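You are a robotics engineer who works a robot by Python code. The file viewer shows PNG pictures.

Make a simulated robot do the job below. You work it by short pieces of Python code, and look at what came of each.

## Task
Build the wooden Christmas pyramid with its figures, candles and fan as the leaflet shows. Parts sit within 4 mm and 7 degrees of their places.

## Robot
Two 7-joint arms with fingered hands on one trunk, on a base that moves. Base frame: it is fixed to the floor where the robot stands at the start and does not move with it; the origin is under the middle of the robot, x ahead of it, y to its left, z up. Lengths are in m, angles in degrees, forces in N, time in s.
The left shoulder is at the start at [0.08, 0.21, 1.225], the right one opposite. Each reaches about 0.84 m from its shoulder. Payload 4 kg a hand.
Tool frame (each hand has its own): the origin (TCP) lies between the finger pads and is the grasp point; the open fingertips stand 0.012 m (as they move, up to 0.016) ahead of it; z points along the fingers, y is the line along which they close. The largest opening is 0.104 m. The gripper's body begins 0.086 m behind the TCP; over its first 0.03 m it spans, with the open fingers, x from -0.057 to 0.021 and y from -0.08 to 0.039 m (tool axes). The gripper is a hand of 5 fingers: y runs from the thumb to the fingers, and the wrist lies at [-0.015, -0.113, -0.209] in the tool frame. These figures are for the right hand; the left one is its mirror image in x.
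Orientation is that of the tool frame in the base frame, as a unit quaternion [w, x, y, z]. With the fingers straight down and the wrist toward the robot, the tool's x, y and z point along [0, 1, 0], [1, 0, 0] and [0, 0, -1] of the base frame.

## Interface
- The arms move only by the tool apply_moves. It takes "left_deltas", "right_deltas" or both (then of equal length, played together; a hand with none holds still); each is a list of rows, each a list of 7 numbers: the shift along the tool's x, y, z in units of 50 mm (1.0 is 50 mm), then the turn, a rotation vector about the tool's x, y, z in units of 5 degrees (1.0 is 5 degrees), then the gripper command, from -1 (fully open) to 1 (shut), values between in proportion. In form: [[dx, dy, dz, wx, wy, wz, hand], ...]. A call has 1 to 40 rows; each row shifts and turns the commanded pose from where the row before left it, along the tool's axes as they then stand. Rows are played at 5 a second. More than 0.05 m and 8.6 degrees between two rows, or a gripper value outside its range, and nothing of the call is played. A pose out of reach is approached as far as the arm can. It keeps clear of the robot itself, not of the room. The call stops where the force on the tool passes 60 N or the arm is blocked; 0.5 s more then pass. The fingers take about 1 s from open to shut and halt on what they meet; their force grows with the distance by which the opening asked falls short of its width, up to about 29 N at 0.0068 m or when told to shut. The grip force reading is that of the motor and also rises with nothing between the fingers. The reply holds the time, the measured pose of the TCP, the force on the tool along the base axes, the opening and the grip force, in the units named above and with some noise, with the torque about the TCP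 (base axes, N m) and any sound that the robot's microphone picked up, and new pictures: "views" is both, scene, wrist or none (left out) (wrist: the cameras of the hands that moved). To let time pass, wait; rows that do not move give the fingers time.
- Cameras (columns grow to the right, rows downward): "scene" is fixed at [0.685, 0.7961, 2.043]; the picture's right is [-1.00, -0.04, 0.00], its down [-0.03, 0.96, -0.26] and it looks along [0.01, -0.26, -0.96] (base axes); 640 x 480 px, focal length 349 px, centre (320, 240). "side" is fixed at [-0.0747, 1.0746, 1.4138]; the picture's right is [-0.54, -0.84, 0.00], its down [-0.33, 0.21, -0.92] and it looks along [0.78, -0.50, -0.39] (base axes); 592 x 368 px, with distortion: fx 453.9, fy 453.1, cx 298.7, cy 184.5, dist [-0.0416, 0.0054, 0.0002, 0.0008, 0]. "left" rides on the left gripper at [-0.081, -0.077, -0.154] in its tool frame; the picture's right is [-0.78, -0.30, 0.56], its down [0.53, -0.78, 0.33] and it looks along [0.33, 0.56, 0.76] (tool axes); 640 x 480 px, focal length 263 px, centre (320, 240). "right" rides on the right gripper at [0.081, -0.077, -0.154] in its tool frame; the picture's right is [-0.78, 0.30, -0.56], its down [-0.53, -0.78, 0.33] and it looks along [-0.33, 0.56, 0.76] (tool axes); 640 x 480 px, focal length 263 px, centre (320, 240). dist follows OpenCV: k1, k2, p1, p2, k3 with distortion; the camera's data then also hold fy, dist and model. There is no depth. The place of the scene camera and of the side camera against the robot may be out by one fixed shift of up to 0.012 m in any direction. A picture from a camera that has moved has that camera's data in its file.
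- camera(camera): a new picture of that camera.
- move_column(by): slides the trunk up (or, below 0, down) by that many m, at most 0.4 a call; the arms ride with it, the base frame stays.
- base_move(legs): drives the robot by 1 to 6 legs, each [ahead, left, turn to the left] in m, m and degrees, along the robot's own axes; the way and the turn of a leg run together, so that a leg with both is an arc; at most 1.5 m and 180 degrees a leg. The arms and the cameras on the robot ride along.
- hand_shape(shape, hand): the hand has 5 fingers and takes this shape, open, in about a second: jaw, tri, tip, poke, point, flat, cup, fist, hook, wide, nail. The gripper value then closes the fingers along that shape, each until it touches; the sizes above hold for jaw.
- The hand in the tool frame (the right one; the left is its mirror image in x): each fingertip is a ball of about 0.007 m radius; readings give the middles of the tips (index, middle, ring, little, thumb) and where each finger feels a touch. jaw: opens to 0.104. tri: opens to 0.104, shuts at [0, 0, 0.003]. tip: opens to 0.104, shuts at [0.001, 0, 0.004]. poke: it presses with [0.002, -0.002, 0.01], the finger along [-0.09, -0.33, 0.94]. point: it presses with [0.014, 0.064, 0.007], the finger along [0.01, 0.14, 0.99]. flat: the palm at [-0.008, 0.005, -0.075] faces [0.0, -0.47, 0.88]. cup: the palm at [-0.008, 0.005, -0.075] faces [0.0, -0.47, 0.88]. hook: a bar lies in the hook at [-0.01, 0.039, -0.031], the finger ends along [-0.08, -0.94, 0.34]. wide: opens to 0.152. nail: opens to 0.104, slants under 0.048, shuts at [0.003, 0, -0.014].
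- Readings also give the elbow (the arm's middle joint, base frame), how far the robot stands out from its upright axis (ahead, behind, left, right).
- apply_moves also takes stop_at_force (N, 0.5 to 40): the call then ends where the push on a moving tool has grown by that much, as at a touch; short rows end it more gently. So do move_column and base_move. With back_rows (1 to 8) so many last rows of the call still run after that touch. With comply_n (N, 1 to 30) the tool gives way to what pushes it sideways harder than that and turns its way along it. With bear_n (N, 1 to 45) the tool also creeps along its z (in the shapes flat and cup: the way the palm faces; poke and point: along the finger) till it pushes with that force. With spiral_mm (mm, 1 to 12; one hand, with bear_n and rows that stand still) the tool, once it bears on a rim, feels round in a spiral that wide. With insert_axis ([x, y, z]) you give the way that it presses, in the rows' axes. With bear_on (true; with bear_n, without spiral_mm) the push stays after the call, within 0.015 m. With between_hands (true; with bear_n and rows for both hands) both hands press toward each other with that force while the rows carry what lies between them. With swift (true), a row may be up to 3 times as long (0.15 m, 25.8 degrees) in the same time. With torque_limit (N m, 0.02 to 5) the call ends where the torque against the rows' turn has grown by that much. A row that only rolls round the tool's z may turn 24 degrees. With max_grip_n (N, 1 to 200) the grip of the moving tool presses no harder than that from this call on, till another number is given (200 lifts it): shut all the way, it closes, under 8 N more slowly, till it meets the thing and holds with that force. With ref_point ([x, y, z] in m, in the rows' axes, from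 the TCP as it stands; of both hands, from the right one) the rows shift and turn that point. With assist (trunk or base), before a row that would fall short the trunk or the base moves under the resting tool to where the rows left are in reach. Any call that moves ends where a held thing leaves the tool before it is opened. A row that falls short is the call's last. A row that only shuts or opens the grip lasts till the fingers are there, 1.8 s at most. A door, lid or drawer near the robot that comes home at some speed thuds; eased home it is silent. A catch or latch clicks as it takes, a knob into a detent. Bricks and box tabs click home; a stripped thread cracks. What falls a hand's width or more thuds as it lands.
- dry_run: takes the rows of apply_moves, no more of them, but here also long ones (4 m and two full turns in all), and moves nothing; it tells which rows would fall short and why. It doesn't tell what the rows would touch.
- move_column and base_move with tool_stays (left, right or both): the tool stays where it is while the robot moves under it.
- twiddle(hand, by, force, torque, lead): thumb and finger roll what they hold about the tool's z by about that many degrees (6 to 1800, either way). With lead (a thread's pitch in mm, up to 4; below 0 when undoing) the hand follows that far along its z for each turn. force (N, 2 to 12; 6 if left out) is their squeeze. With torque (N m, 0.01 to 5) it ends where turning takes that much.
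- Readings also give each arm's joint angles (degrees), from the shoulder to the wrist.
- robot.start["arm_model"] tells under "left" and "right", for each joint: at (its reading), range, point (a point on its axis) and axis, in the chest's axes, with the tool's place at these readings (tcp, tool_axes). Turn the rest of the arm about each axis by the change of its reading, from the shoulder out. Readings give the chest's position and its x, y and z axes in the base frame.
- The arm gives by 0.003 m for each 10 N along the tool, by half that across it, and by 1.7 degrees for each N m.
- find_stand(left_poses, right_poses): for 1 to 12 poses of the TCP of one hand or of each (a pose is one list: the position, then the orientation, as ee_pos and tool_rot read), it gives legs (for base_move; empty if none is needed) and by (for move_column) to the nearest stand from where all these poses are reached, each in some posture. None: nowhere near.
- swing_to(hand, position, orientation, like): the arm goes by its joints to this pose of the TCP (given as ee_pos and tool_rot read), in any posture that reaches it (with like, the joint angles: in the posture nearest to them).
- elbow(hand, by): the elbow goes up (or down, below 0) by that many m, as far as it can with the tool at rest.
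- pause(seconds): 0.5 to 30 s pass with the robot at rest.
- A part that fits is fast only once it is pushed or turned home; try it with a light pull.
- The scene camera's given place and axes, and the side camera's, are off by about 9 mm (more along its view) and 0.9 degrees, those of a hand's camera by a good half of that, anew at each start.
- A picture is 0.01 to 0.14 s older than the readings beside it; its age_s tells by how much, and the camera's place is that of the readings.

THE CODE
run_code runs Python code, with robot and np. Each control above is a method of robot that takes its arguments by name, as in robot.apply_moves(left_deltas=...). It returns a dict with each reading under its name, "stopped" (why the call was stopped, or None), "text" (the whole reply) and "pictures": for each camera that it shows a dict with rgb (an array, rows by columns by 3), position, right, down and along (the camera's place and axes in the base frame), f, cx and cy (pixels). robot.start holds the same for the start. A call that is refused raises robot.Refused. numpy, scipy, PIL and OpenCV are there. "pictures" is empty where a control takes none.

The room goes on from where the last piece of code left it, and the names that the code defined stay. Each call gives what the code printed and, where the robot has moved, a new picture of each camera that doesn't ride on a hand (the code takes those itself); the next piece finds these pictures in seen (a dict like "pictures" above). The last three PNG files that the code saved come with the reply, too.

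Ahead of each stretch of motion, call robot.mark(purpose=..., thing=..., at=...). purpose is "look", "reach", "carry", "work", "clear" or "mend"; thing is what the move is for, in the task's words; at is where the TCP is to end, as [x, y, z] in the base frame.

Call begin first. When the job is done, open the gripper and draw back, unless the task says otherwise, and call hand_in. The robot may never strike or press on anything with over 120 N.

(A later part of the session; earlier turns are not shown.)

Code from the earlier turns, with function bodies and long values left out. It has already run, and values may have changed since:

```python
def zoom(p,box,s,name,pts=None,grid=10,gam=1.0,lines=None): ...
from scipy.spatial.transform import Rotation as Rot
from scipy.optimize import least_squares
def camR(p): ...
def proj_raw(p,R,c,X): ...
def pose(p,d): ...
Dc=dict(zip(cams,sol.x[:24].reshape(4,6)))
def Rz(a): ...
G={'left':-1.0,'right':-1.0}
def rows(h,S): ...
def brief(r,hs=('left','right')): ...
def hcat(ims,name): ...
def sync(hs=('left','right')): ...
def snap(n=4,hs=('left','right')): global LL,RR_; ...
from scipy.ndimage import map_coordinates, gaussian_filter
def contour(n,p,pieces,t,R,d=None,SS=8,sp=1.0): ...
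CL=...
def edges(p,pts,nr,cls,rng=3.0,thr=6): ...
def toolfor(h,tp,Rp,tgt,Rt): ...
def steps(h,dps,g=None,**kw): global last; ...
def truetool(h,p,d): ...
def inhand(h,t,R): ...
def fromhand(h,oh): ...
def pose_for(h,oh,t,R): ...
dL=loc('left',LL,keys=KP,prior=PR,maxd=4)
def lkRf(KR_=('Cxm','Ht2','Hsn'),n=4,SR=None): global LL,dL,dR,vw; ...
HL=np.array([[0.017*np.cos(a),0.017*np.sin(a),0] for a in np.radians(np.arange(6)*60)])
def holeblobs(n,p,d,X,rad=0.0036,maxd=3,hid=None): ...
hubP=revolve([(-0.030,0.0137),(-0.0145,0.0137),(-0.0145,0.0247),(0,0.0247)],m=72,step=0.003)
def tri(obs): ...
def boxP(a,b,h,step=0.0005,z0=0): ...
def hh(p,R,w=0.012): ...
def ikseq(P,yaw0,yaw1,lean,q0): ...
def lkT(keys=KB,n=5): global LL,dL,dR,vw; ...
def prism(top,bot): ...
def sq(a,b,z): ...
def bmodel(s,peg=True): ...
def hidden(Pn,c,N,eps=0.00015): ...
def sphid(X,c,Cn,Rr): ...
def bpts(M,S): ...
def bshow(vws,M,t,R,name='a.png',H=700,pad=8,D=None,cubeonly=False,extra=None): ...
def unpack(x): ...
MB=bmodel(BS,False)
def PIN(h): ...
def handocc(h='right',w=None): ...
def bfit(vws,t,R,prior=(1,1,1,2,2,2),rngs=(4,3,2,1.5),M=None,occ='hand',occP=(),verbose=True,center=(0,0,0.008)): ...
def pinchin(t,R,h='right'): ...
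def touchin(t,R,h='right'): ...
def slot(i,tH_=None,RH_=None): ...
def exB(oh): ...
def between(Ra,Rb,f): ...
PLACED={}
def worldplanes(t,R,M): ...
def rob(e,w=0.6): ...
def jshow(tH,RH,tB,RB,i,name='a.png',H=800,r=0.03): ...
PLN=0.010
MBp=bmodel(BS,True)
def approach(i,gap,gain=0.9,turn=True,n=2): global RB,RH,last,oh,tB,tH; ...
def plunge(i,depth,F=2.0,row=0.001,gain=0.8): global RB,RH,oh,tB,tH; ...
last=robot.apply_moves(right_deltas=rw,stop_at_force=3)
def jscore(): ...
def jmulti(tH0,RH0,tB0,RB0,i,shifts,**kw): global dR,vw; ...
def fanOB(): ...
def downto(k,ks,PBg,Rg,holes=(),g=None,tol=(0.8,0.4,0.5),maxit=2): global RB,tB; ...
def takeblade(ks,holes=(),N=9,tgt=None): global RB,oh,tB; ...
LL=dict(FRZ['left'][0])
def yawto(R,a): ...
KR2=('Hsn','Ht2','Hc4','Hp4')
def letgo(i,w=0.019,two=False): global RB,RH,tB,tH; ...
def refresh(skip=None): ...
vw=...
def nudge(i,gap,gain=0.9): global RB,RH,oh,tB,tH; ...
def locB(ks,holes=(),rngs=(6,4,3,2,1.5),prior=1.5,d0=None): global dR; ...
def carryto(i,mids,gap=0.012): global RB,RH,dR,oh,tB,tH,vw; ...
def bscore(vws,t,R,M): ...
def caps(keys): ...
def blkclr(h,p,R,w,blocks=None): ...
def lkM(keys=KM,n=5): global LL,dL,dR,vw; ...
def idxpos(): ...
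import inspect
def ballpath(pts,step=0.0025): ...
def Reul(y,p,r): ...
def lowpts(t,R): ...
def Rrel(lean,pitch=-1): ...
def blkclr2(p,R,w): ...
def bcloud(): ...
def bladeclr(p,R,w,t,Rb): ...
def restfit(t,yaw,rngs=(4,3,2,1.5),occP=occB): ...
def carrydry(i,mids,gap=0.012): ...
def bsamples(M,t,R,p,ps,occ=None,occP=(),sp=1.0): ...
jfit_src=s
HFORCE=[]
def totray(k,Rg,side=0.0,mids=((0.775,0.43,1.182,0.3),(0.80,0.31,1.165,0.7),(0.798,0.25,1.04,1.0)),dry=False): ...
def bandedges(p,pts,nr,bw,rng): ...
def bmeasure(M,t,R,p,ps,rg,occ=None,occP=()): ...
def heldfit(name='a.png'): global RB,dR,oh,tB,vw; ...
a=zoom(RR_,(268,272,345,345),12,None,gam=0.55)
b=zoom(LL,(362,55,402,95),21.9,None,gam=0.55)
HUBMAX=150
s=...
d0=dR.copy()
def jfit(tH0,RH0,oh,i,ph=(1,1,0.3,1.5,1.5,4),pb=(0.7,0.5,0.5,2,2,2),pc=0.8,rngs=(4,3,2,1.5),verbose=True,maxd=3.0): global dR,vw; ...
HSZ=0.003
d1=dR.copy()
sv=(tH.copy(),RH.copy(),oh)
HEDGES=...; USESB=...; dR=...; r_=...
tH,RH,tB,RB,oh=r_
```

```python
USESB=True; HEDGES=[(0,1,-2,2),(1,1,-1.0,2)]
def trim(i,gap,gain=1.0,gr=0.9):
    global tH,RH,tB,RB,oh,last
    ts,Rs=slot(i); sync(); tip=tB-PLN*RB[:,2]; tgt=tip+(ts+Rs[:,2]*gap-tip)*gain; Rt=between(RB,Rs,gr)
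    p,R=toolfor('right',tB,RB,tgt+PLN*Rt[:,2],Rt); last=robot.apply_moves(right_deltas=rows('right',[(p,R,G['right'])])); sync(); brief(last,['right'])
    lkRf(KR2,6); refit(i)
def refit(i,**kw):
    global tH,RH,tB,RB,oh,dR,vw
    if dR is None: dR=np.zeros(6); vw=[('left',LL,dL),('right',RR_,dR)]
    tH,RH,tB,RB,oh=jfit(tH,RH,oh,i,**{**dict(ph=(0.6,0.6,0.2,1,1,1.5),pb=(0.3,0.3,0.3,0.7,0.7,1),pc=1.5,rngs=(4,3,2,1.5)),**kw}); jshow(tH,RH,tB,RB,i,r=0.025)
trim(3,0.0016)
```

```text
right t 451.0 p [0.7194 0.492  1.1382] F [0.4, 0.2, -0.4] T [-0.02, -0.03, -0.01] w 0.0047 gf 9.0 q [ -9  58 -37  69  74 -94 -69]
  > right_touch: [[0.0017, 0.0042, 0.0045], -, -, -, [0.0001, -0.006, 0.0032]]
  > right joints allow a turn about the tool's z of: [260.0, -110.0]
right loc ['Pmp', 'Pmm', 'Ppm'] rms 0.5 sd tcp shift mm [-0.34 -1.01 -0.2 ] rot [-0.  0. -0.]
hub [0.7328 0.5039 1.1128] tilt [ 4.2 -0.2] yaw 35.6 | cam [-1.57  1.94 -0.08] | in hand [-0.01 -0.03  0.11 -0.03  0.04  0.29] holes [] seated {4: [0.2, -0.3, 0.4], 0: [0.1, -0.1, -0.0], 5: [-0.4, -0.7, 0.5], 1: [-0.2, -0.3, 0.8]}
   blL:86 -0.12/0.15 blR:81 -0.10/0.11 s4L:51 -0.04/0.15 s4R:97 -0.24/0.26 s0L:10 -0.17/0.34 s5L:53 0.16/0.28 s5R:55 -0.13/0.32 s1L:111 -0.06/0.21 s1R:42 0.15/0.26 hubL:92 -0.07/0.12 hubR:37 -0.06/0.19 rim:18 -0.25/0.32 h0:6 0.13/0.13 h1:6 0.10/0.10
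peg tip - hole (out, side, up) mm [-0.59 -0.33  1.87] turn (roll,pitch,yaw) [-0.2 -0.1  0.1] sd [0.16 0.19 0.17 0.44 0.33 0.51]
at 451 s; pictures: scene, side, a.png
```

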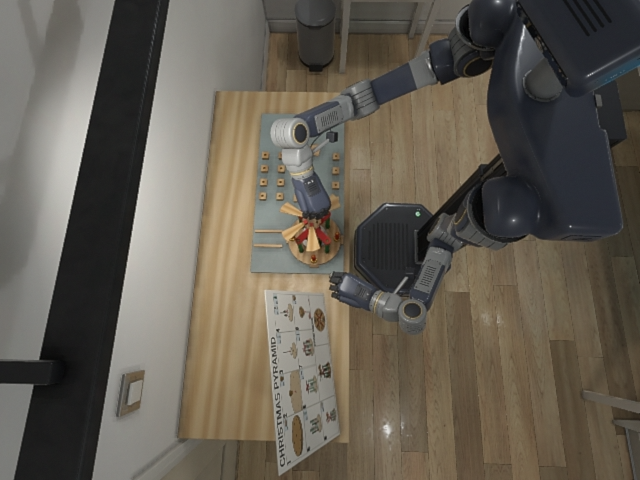

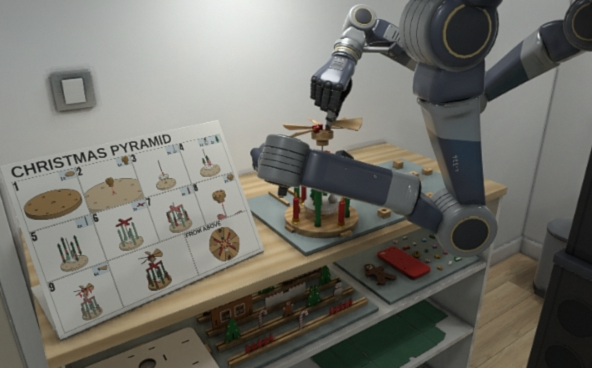

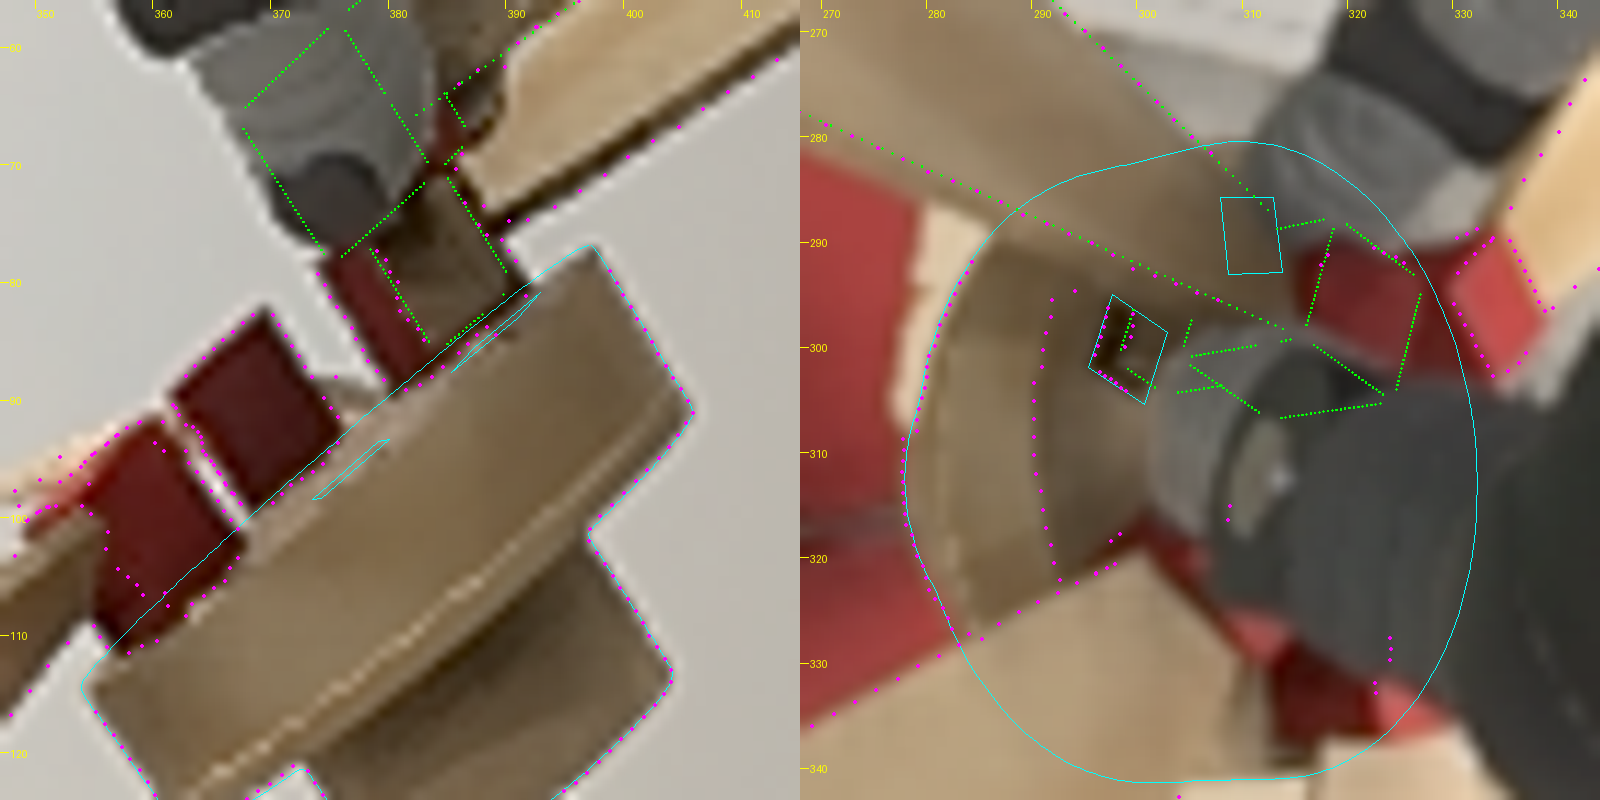

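```python
def plunge(i,depth,F=2.0,row=0.001,gain=0.85):
    global HEDGES
    ts,Rs=slot(i); e=jfit.e[:3]/1000; lat=-Rs[:,:2]@e[:2]*gain; D=e[2]+depth; n=int(np.ceil(D/row))
    dps=[-Rs[:,2]*D/n+(lat if k==0 else 0) for k in range(n)]
    r=steps('right',dps,stop_at_force=F); print('stopped:',r['stopped']); HEDGES=[]
    lkRf(KR2,5); refit(i,ph=(1,1,0.3,2,2,2),pb=(0.4,0.4,0.7,2,2,1.5)); pinchin(tB,RB); touchin(tB,RB)
plunge(3,0.0042,F=2)
```

```text
right t 452.3 p [0.7209 0.4911 1.1373] F [0.3, 1.0, -0.1] T [-0.01, -0.01, 0.02] w 0.0046 gf 9.2 q [ -8  58 -37  69  74 -94 -69]
STOPPED: stopped in row 4 (right hand): the force on the tool changed by as much as was asked; the commanded pose now lies on the row's line, as far along as the tool got
  > right_touch: [[0.0003, 0.0037, 0.0048], -, -, -, [0.0001, -0.0051, 0.0027]]
  > right joints allow a turn about the tool's z of: [270.0, -110.0]
  > stopped in row 4 (right hand): the force on the tool changed by as much as was asked; the commanded pose now lies on the row's line, as far along as the tool got
stopped: stopped in row 4 (right hand): the force on the tool changed by as much as was asked; the commanded pose now lies on the row's line, as far along as the tool got
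right loc ['Pmp', 'Pmm', 'Ppm'] rms 0.5 sd tcp shift mm [-1.8  -1.63 -0.04] rot [-0.    0.01 -0.  ]
hub [0.733  0.5031 1.113 ] tilt [ 3.8 -1.7] yaw 36.4 | cam [-2.09  2.22 -0.01] | in hand [-0.    0.02 -0.16  0.29 -0.14  0.75] holes [] seated {4: [-0.6, -0.9, -0.5], 0: [-0.1, 0.1, 0.0], 5: [-0.2, -0.5, 0.0], 1: [-0.3, -0.3, 0.6]}
   blL:86 -0.18/0.21 blR:81 -0.13/0.14 s4L:49 0.29/0.47 s4R:94 -0.29/0.39 s0L:4 0.67/0.67 s5L:46 -0.05/0.37 s5R:52 -0.12/0.16 s1L:109 0.01/0.15 s1R:48 0.02/0.19 hubL:94 -0.06/0.12 hubR:37 0.06/0.16 rim:18 0.01/0.23
peg tip - hole (out, side, up) mm [ 0.19 -0.51  1.15] turn (roll,pitch,yaw) [ 1.1 -1.4  0.1] sd [0.19 0.35 0.21 0.49 0.38 0.66]
pinch in blade (out, side, up) mm [ 2.96 -0.77  8.95] pinch axis [-0.034 -0.998  0.061]
touch in blade [[3.0, -4.9, 7.7], [3.6, 4.0, 9.3]]
at 452 s; pictures: scene, side, a.png
```

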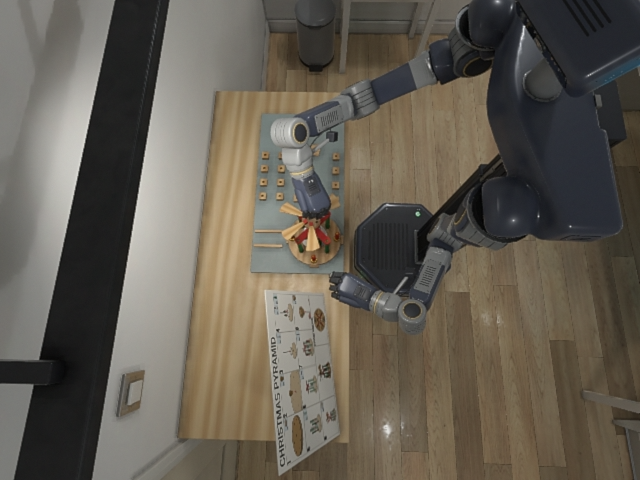

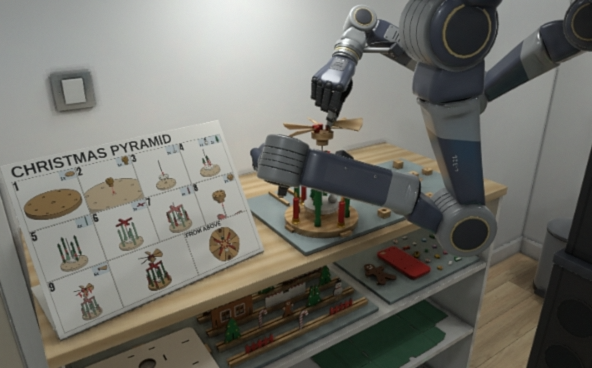

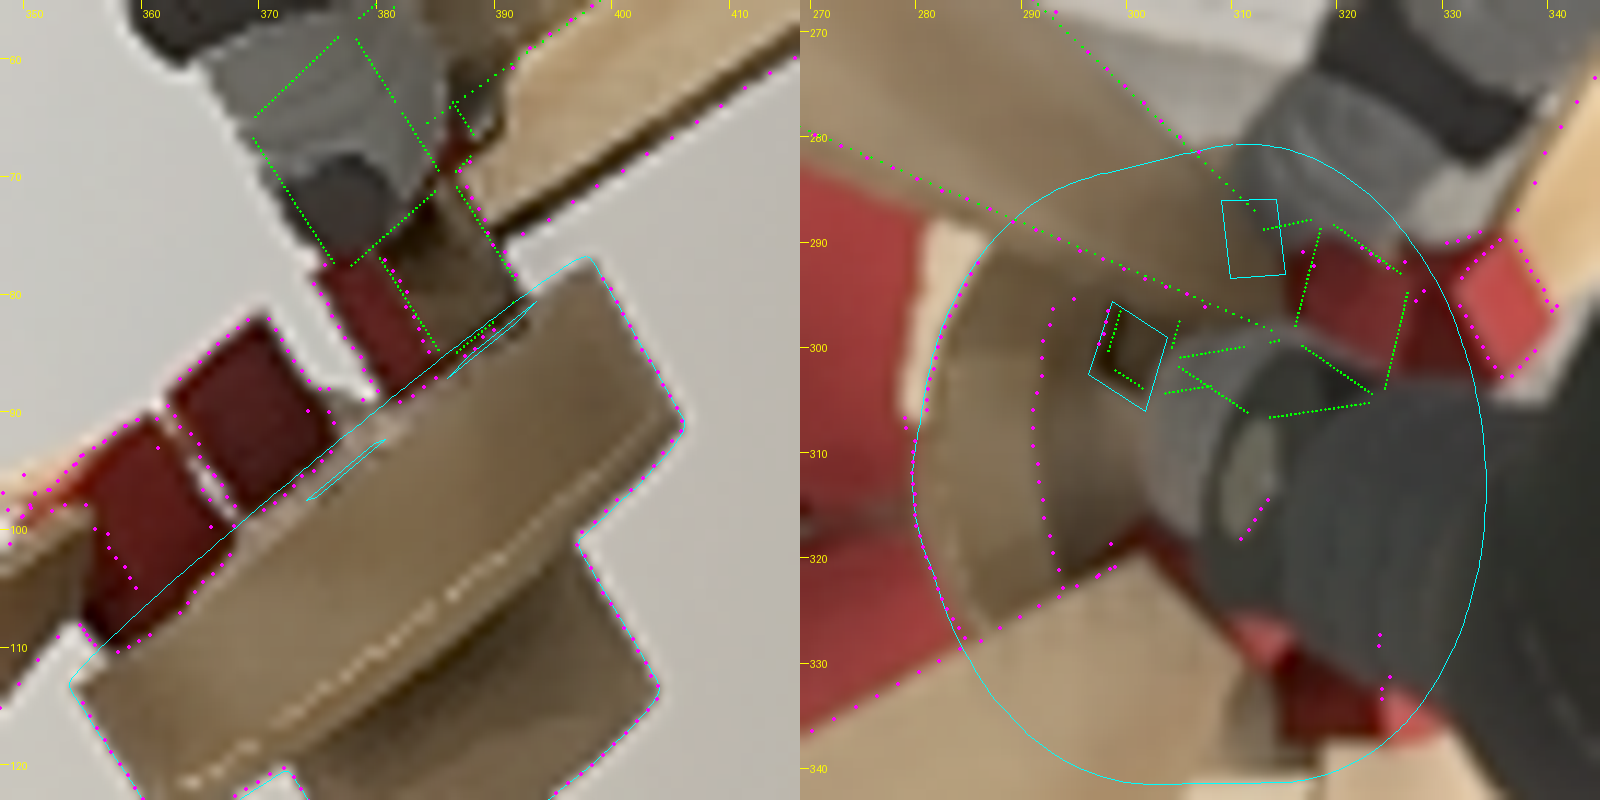

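```python
lkRf(KR2,10)
HEDGES=[(1,1,-1.0,2)]; refit(3)
a=zoom(RR_,(288,288,312,312),36,None,gam=0.45); b=zoom(LL,(372,66,400,94),31,None,gam=0.45); hcat([b,a],'b.png')
```

```text
right loc ['Pmp', 'Pmm', 'Ppm'] rms 0.5 sd tcp shift mm [-1.81 -1.64 -0.01] rot [-0.    0.01 -0.  ]
hub [0.7331 0.5031 1.113 ] tilt [ 3.8 -1.7] yaw 35.9 | cam [-1.84  2.07 -0.09] | in hand [-0.    0.    0.03  0.03 -0.01  0.02] holes [] seated {4: [-0.8, -0.5, 0.4], 0: [-0.0, 0.1, 0.0], 5: [-0.4, -0.7, 0.4], 1: [-0.3, -0.3, 0.9]}
   blL:86 -0.19/0.20 blR:80 -0.13/0.13 s4L:46 0.28/0.52 s4R:90 -0.19/0.27 s0L:3 0.74/0.74 s5L:47 0.04/0.39 s5R:53 -0.27/0.27 s1L:111 0.01/0.14 s1R:49 0.15/0.21 hubL:95 -0.05/0.13 hubR:37 -0.02/0.24 rim:17 -0.12/0.13 h0:6 0.05/0.06
peg tip - hole (out, side, up) mm [ 0.1  -0.11  1.13] turn (roll,pitch,yaw) [ 1.1 -1.4  0.6] sd [0.18 0.2  0.19 0.45 0.36 0.52]
at 452 s; pictures: a.png, b.png
```

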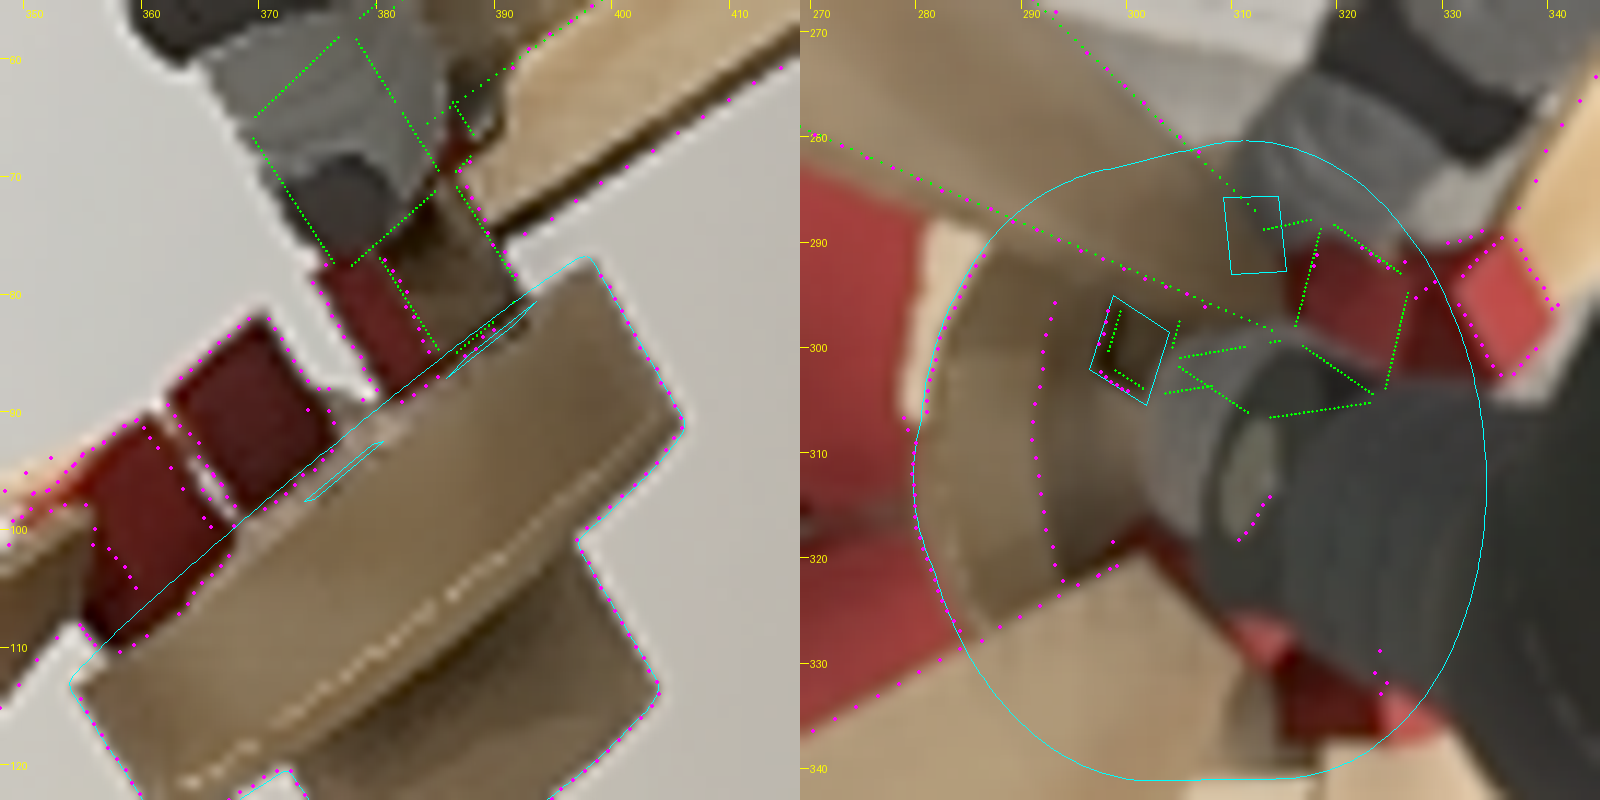

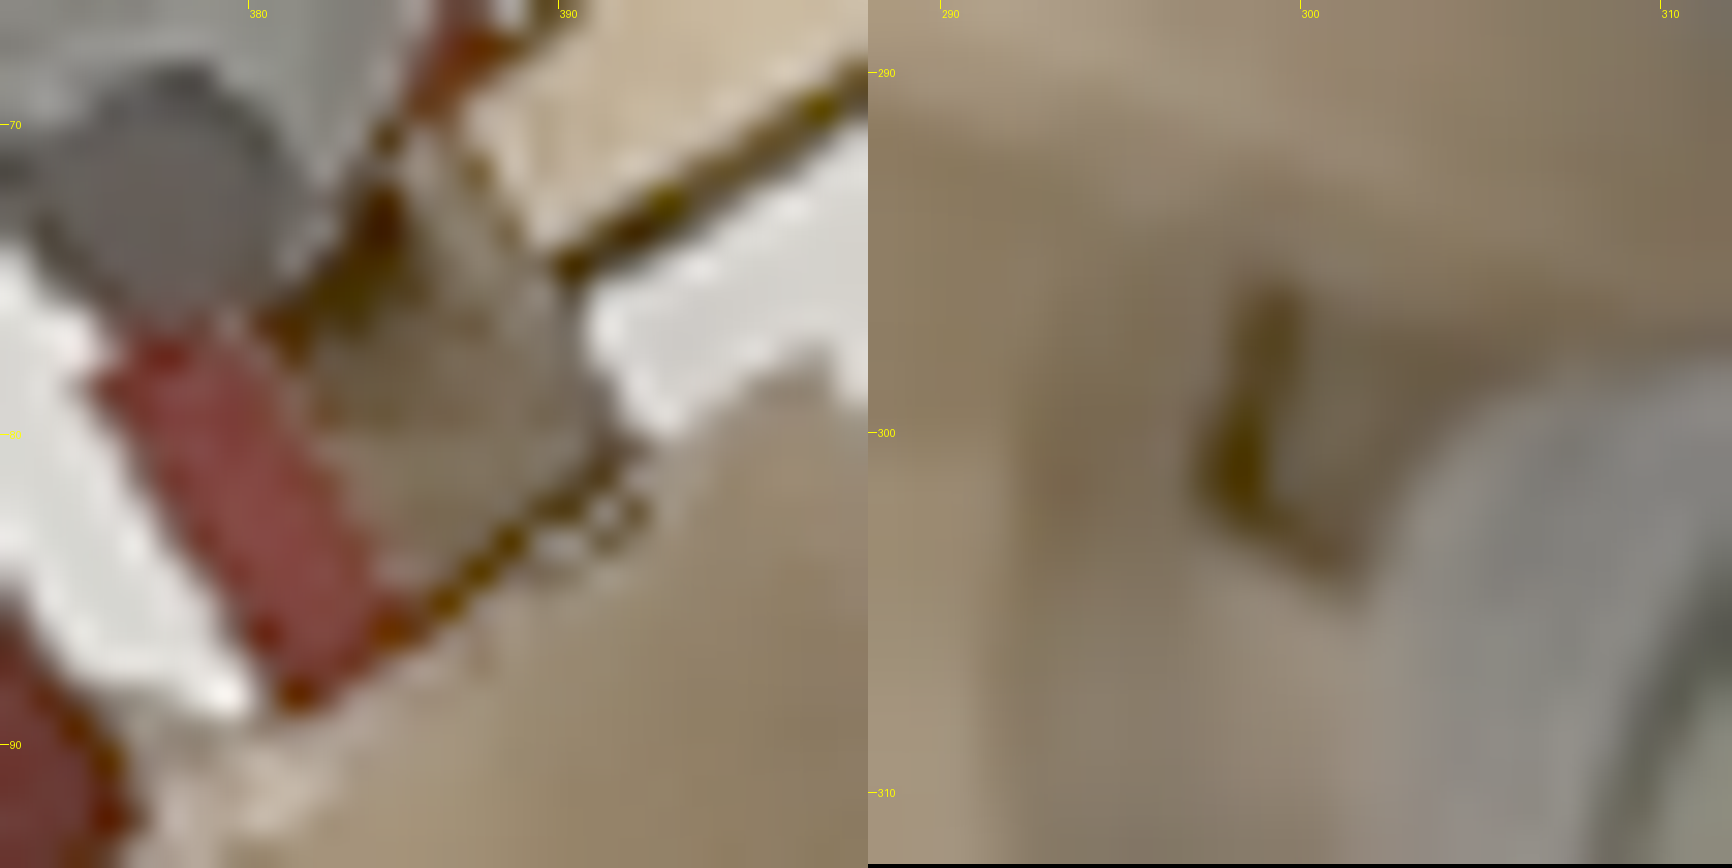

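```python
jfit.e[:2]=0; plunge(3,0.004,F=2,row=0.0008)
```

```text
right t 453.5 p [0.7205 0.4916 1.1372] F [-1.0, 0.3, 0.5] T [-0.05, -0.01, 0.01] w 0.0046 gf 8.7 q [ -8  58 -37  69  74 -94 -69]
STOPPED: stopped in row 3 (right hand): the force on the tool changed by as much as was asked; the commanded pose now lies on the row's line, as far along as the tool got
  > right_touch: [[0.0006, 0.0045, 0.0048], -, -, -, [0.0001, -0.006, 0.0025]]
  > right joints allow a turn about the tool's z of: [270.0, -110.0]
  > stopped in row 3 (right hand): the force on the tool changed by as much as was asked; the commanded pose now lies on the row's line, as far along as the tool got
stopped: stopped in row 3 (right hand): the force on the tool changed by as much as was asked; the commanded pose now lies on the row's line, as far along as the tool got
right loc ['Pmm', 'Ppm'] rms 0.2 sd tcp shift mm [-1.64 -1.39 -0.84] rot [-0.  0.  0.]
hub [0.7331 0.5035 1.113 ] tilt [ 3.5 -1.9] yaw 36.6 | cam [-2.02  1.93  0.65] | in hand [-0.03 -0.01  0.17  0.13  0.15  0.5 ] holes [] seated {4: [-0.4, -1.0, -0.8], 0: [-0.1, 0.1, 0.0], 5: [-0.1, -0.4, -0.0], 1: [-0.4, -0.2, 0.3]}
   blL:89 -0.17/0.19 blR:80 -0.13/0.13 s4L:49 0.28/0.50 s4R:96 -0.33/0.38 s0L:4 0.63/0.63 s5L:48 0.01/0.39 s5R:51 -0.16/0.21 s1L:107 -0.01/0.15 s1R:48 0.03/0.21 hubL:94 -0.08/0.14 hubR:37 0.12/0.26 rim:19 0.00/0.13
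peg tip - hole (out, side, up) mm [ 0.2  -0.71  1.22] turn (roll,pitch,yaw) [ 1.2 -1.6  0.4] sd [0.19 0.34 0.2  0.49 0.37 0.64]
pinch in blade (out, side, up) mm [ 2.98 -0.76  8.75] pinch axis [-0.044 -0.997  0.064]
touch in blade [[3.3, -5.7, 7.5], [3.7, 5.0, 9.2]]
at 453 s; pictures: scene, side, a.png
```

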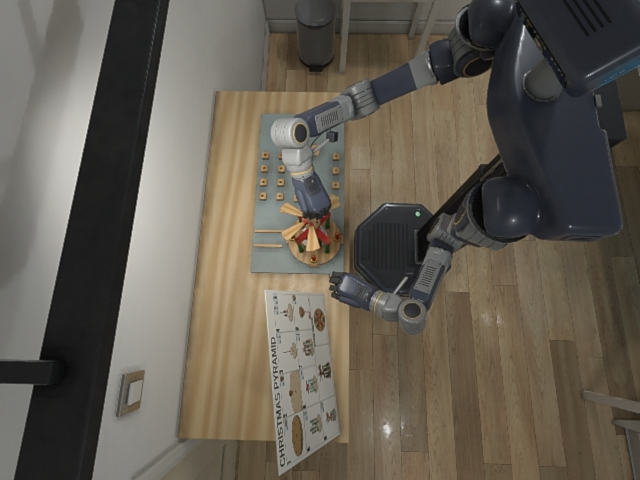

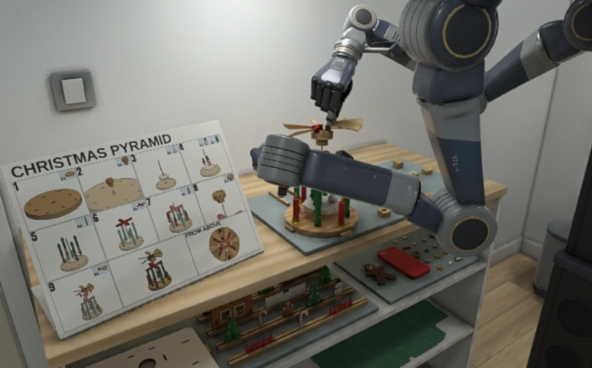

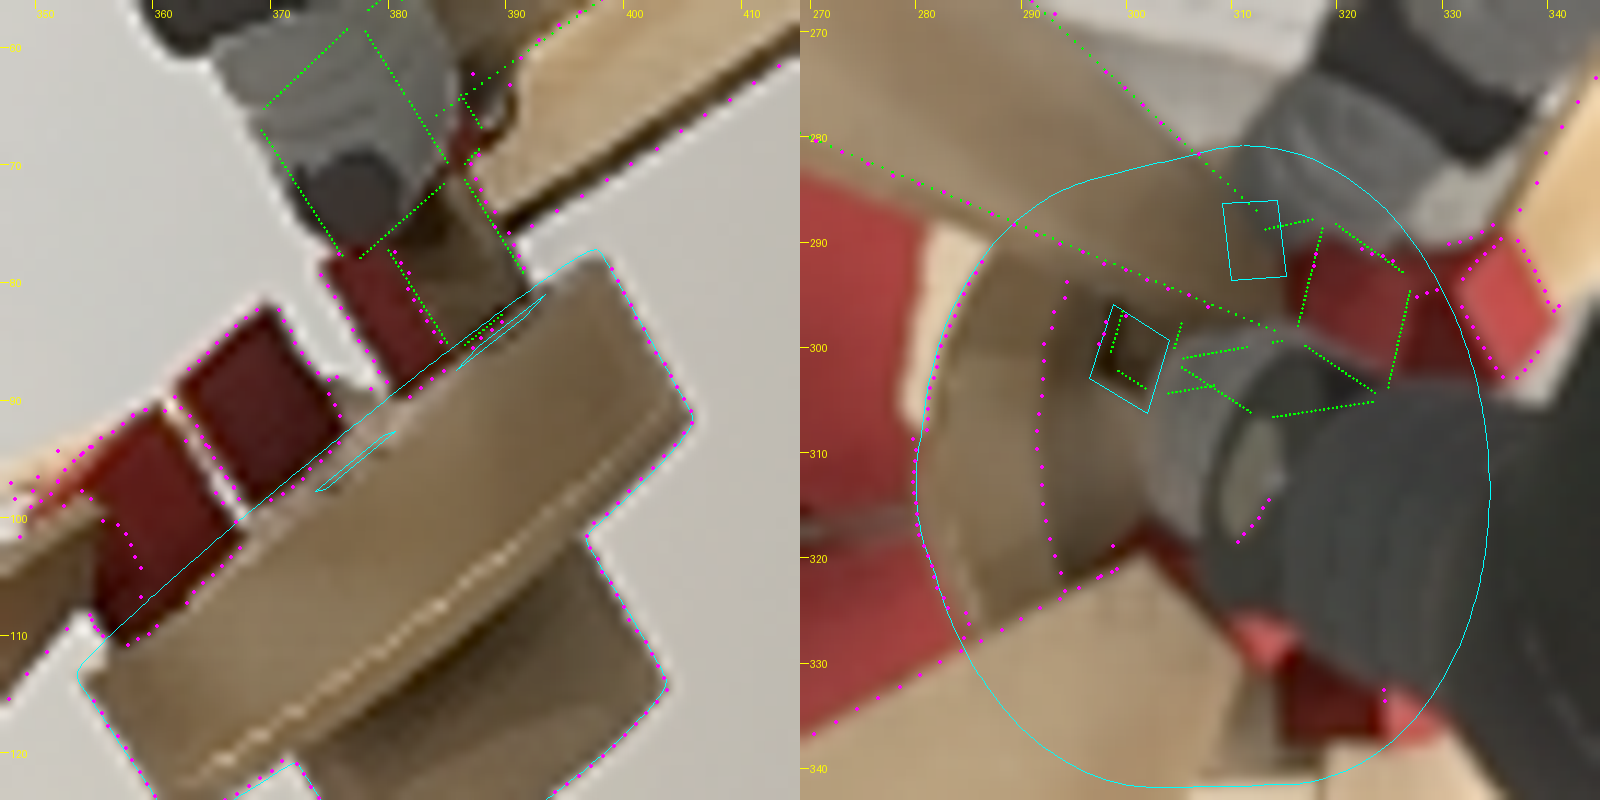

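```python
NAIL=np.array([[-0.0042,-0.0035,0.0095],[0.0042,-0.0035,0.0095]])
def nailclr(i,j,pt=None,Rt=None,f=4):
    if pt is None: pt,Rt=truetool('right',RR_,dR)
    c=np.array(last['right_fingertips'])[f]; N=NAIL*[1,1 if f==4 else -1,1]; t,R=jfit.SB[j]
    return ((pt+(c+N)@Rt.T-t)@R*1000).round(1).tolist()
print('nail corners in neighbour cube frame',nailclr(3,4))
def trim(i,gap,gain=1.0,rpy=(0,0,0),off=(0,0),go_=True):
    global tH,RH,tB,RB,oh,last
    ts,Rs=slot(i); sync(); tip=tB-PLN*RB[:,2]; tgt=tip+(ts+Rs@np.r_[off,gap]-tip)*gain; Rt=Rs@Rot.from_rotvec(np.radians(rpy)).as_matrix()
    if not go_: return pose_for('right',oh,tgt+PLN*Rt[:,2],Rt)
    p,R=toolfor('right',tB,RB,tgt+PLN*Rt[:,2],Rt); last=robot.apply_moves(right_deltas=rows('right',[(p,R,G['right'])])); sync(); brief(last,['right'])
    lkRf(KR2,8); refit(i)
HEDGES=[(1,1,-1.0,2)]; refit(3); print(nailclr(3,4))
for rpy in ((0,0,0),(2,4,-3),(2,5,-3)): print(rpy,nailclr(3,4,*trim(3,0.0,rpy=rpy,go_=False)))
```

```text
nail corners in neighbour cube frame [[0.2, -7.0, 10.9], [4.1, -14.3, 9.4]]
hub [0.7328 0.5036 1.113 ] tilt [ 3.5 -1.8] yaw 36.0 | cam [-0.02  0.08 -0.06] | in hand [ 0.03  0.    0.04  0.01 -0.03  0.04] holes [] seated {4: [-0.8, -0.8, 0.2], 0: [-0.0, 0.1, 0.0], 5: [-0.2, -0.7, 0.4], 1: [-0.4, -0.3, 0.8]}
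   blL:89 -0.17/0.19 blR:81 -0.12/0.12 s4L:48 0.22/0.45 s4R:96 -0.28/0.35 s0L:4 0.63/0.63 s5L:50 0.15/0.33 s5R:50 -0.19/0.21 s1L:108 0.00/0.16 s1R:50 0.18/0.24 hubL:95 -0.05/0.12 hubR:38 0.05/0.31 rim:18 -0.06/0.12 h0:6 0.12/0.12
peg tip - hole (out, side, up) mm [ 0.11 -0.31  1.14] turn (roll,pitch,yaw) [ 1.2 -1.6  1.1] sd [0.17 0.2  0.18 0.45 0.35 0.51]
[[0.2, -6.7, 10.7], [4.1, -14.0, 9.2]]
(0, 0, 0) [[0.9, -6.7, 9.4], [4.6, -14.1, 7.7]]
(2, 4, -3) [[1.3, -8.1, 9.9], [4.7, -15.4, 7.6]]
(2, 5, -3) [[1.4, -8.2, 10.0], [4.7, -15.5, 7.5]]
at 453 s; pictures: a.png
```

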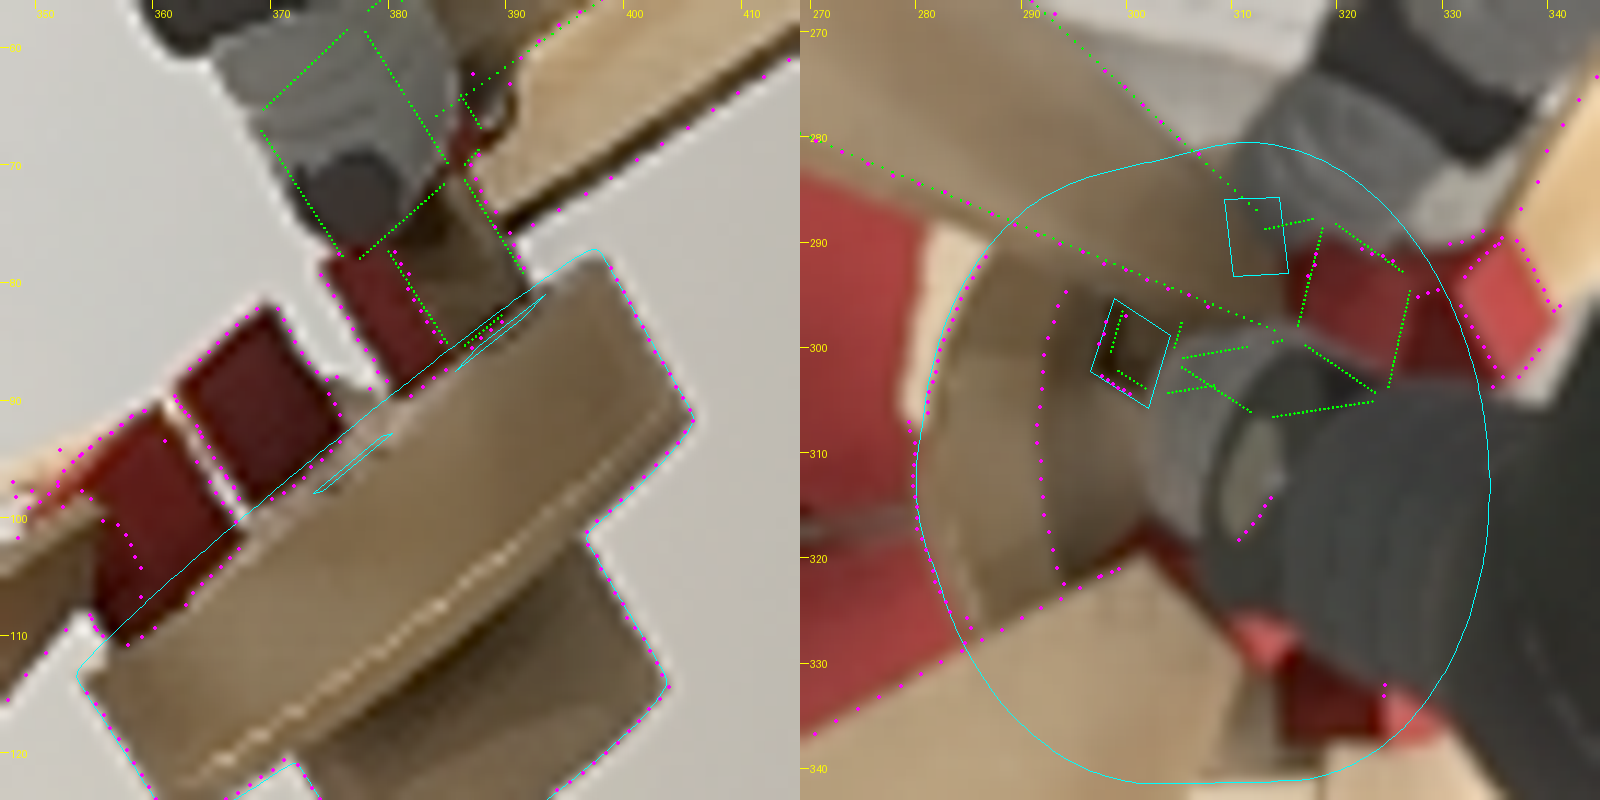

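```python
HEDGES=[(0,1,-2,2),(1,1,-1.0,2)]
trim(3,0.0019,rpy=(2,4,-2.5),off=(-0.0001,-0.0001)); print(nailclr(3,4)); pinchin(tB,RB); touchin(tB,RB)
a=zoom(RR_,(288,288,312,312),36,None,gam=0.45); b=zoom(LL,(372,66,400,94),31,None,gam=0.45); hcat([b,a],'b.png')
```

```text
right t 454.2 p [0.7179 0.4891 1.1368] F [0.0, 0.1, -0.2] T [0.0, -0.01, 0.03] w 0.0046 gf 8.4 q [ -6  54 -38  77  70 -91 -66]
  > right_touch: [[0.0012, 0.0042, 0.0034], -, -, -, [-0.0001, -0.0062, 0.0038]]
  > right joints allow a turn about the tool's z of: [150.0, -120.0]
right loc ['Pmp', 'Pmm', 'Ppm'] rms 0.5 sd tcp shift mm [-1.78 -0.52  0.35] rot [0.   0.01 0.  ]
hub [0.7329 0.5038 1.1129] tilt [ 3.4 -1.5] yaw 36.2 | cam [-0.93  2.44 -0.09] | in hand [ 0.27 -0.02 -0.15 -0.59 -0.25 -1.8 ] holes [] seated {4: [0.6, 0.2, 0.4], 0: [-0.0, 0.1, 0.0], 5: [-0.2, -0.5, -0.3], 1: [0.1, 0.1, -0.1]}
   blL:95 -0.10/0.15 blR:79 -0.13/0.21 s4L:45 -0.09/0.15 s4R:109 -0.36/0.40 s0L:4 0.92/0.92 s5L:52 0.06/0.38 s5R:46 -0.07/0.17 s1L:108 -0.03/0.26 s1R:38 0.19/0.27 hubL:92 -0.06/0.13 hubR:37 0.17/0.26 rim:13 0.00/0.24 h0:6 0.00/0.13 h1:6 0.01/0.01
peg tip - hole (out, side, up) mm [0.66 0.21 1.56] turn (roll,pitch,yaw) [ 1.   3.7 -4.7] sd [0.16 0.19 0.18 0.42 0.33 0.51]
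[[1.5, -7.8, 11.9], [4.8, -15.2, 9.8]]
pinch in blade (out, side, up) mm [ 2.71 -0.76  8.85] pinch axis [-0.013 -0.998  0.054]
touch in blade [[4.0, -5.3, 8.8], [2.8, 5.1, 8.1]]
at 454 s; pictures: scene, side, a.png, b.png
```

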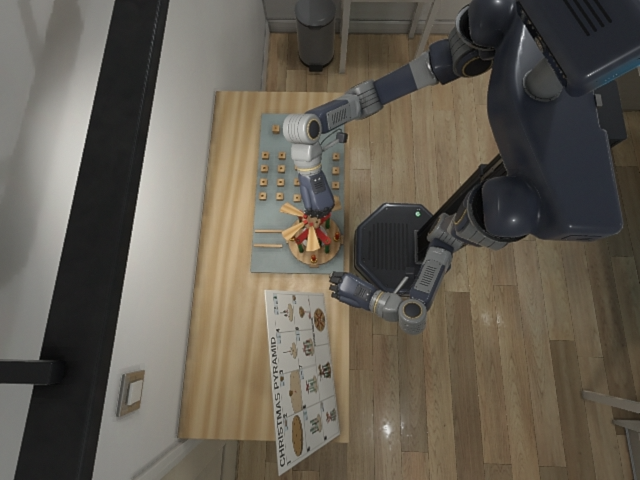

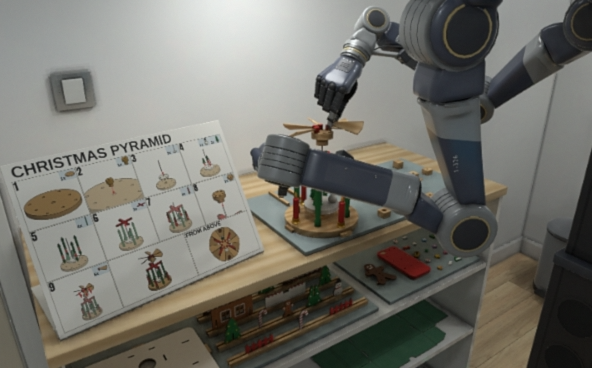

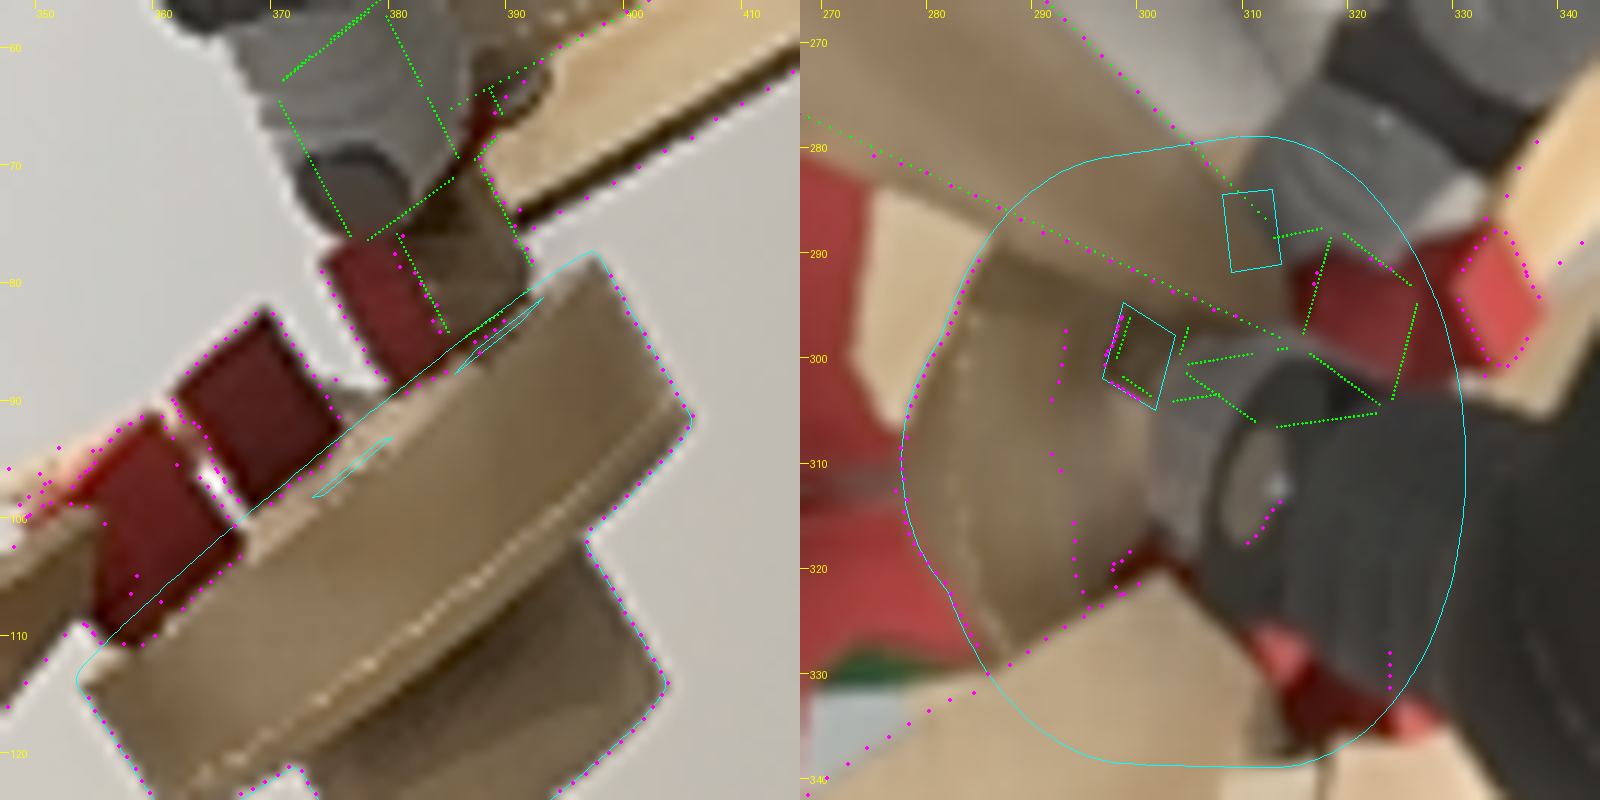

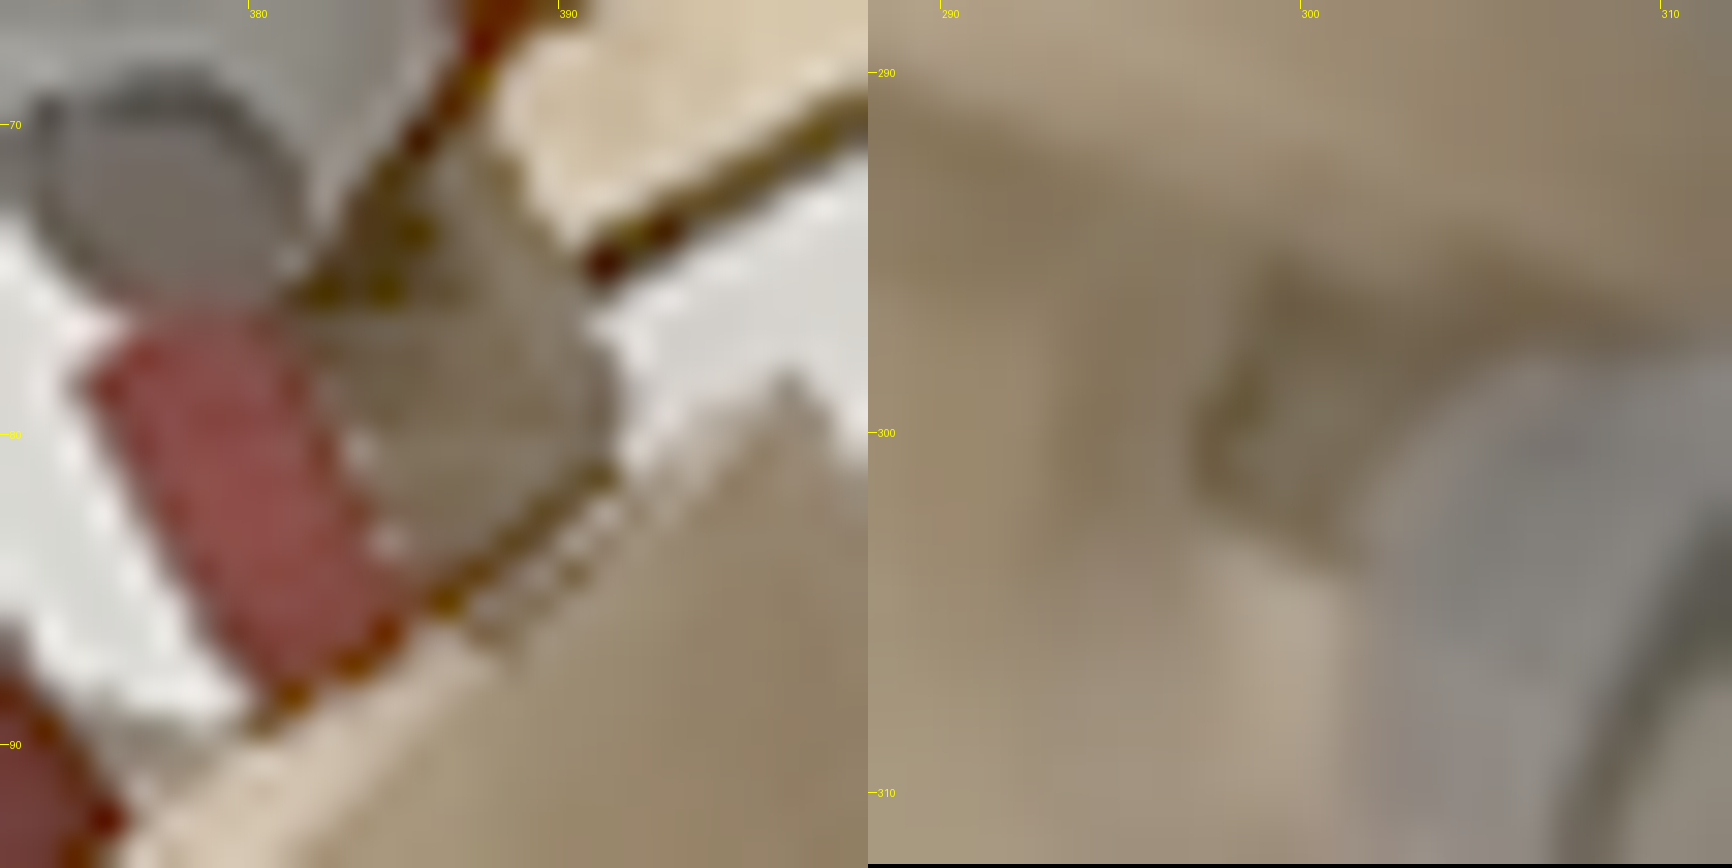

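```python
trim(3,0.0020,rpy=(1.5,9,-1.8),off=(-0.0004,0.0)); print(nailclr(3,4)); pinchin(tB,RB); touchin(tB,RB)
a=zoom(RR_,(288,288,312,312),36,None,gam=0.45); b=zoom(LL,(372,66,400,94),31,None,gam=0.45); hcat([b,a],'b.png')
```

```text
right t 454.9 p [0.7178 0.4903 1.1364] F [-0.2, 0.0, 0.0] T [0.01, 0.0, 0.02] w 0.0045 gf 8.5 q [ -5  52 -38  81  69 -89 -70]
  > right_touch: [[0.0007, 0.0045, 0.0035], -, -, -, [0.0003, -0.0065, 0.0034]]
  > right joints allow a turn about the tool's z of: [280.0, -130.0]
right loc ['Pmp', 'Pmm', 'Ppm'] rms 0.7 sd tcp shift mm [-2.15 -1.92  0.45] rot [ 0.    0.01 -0.01]
hub [0.7328 0.5036 1.1129] tilt [ 3.6 -1.6] yaw 36.1 | cam [-1.1   1.53  0.14] | in hand [-0.04  0.02  0.13 -0.21  0.22 -0.26] holes [] seated {4: [0.1, 0.5, 0.3], 0: [-0.0, 0.1, 0.0], 5: [-0.2, -0.6, -0.1], 1: [-0.2, 0.1, 0.2]}
   blL:93 -0.08/0.13 blR:79 -0.14/0.21 s4L:43 0.04/0.12 s4R:97 -0.19/0.34 s0L:4 0.87/0.87 s5L:46 0.04/0.28 s5R:50 -0.01/0.09 s1L:113 -0.02/0.19 s1R:35 0.26/0.27 hubL:95 -0.06/0.14 hubR:39 0.11/0.20 rim:7 -0.13/0.51 h0:6 0.05/0.12 h1:6 0.05/0.11
peg tip - hole (out, side, up) mm [-0.51  0.75  2.15] turn (roll,pitch,yaw) [ 2.   9.4 -1.9] sd [0.15 0.19 0.17 0.42 0.32 0.52]
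[[1.2, -7.1, 12.6], [4.9, -14.1, 9.7]]
pinch in blade (out, side, up) mm [ 2.75 -0.78  8.72] pinch axis [-0.008 -0.999  0.05 ]
touch in blade [[3.6, -5.6, 8.7], [3.3, 5.4, 8.3]]
at 455 s; pictures: scene, side, a.png, b.png
```

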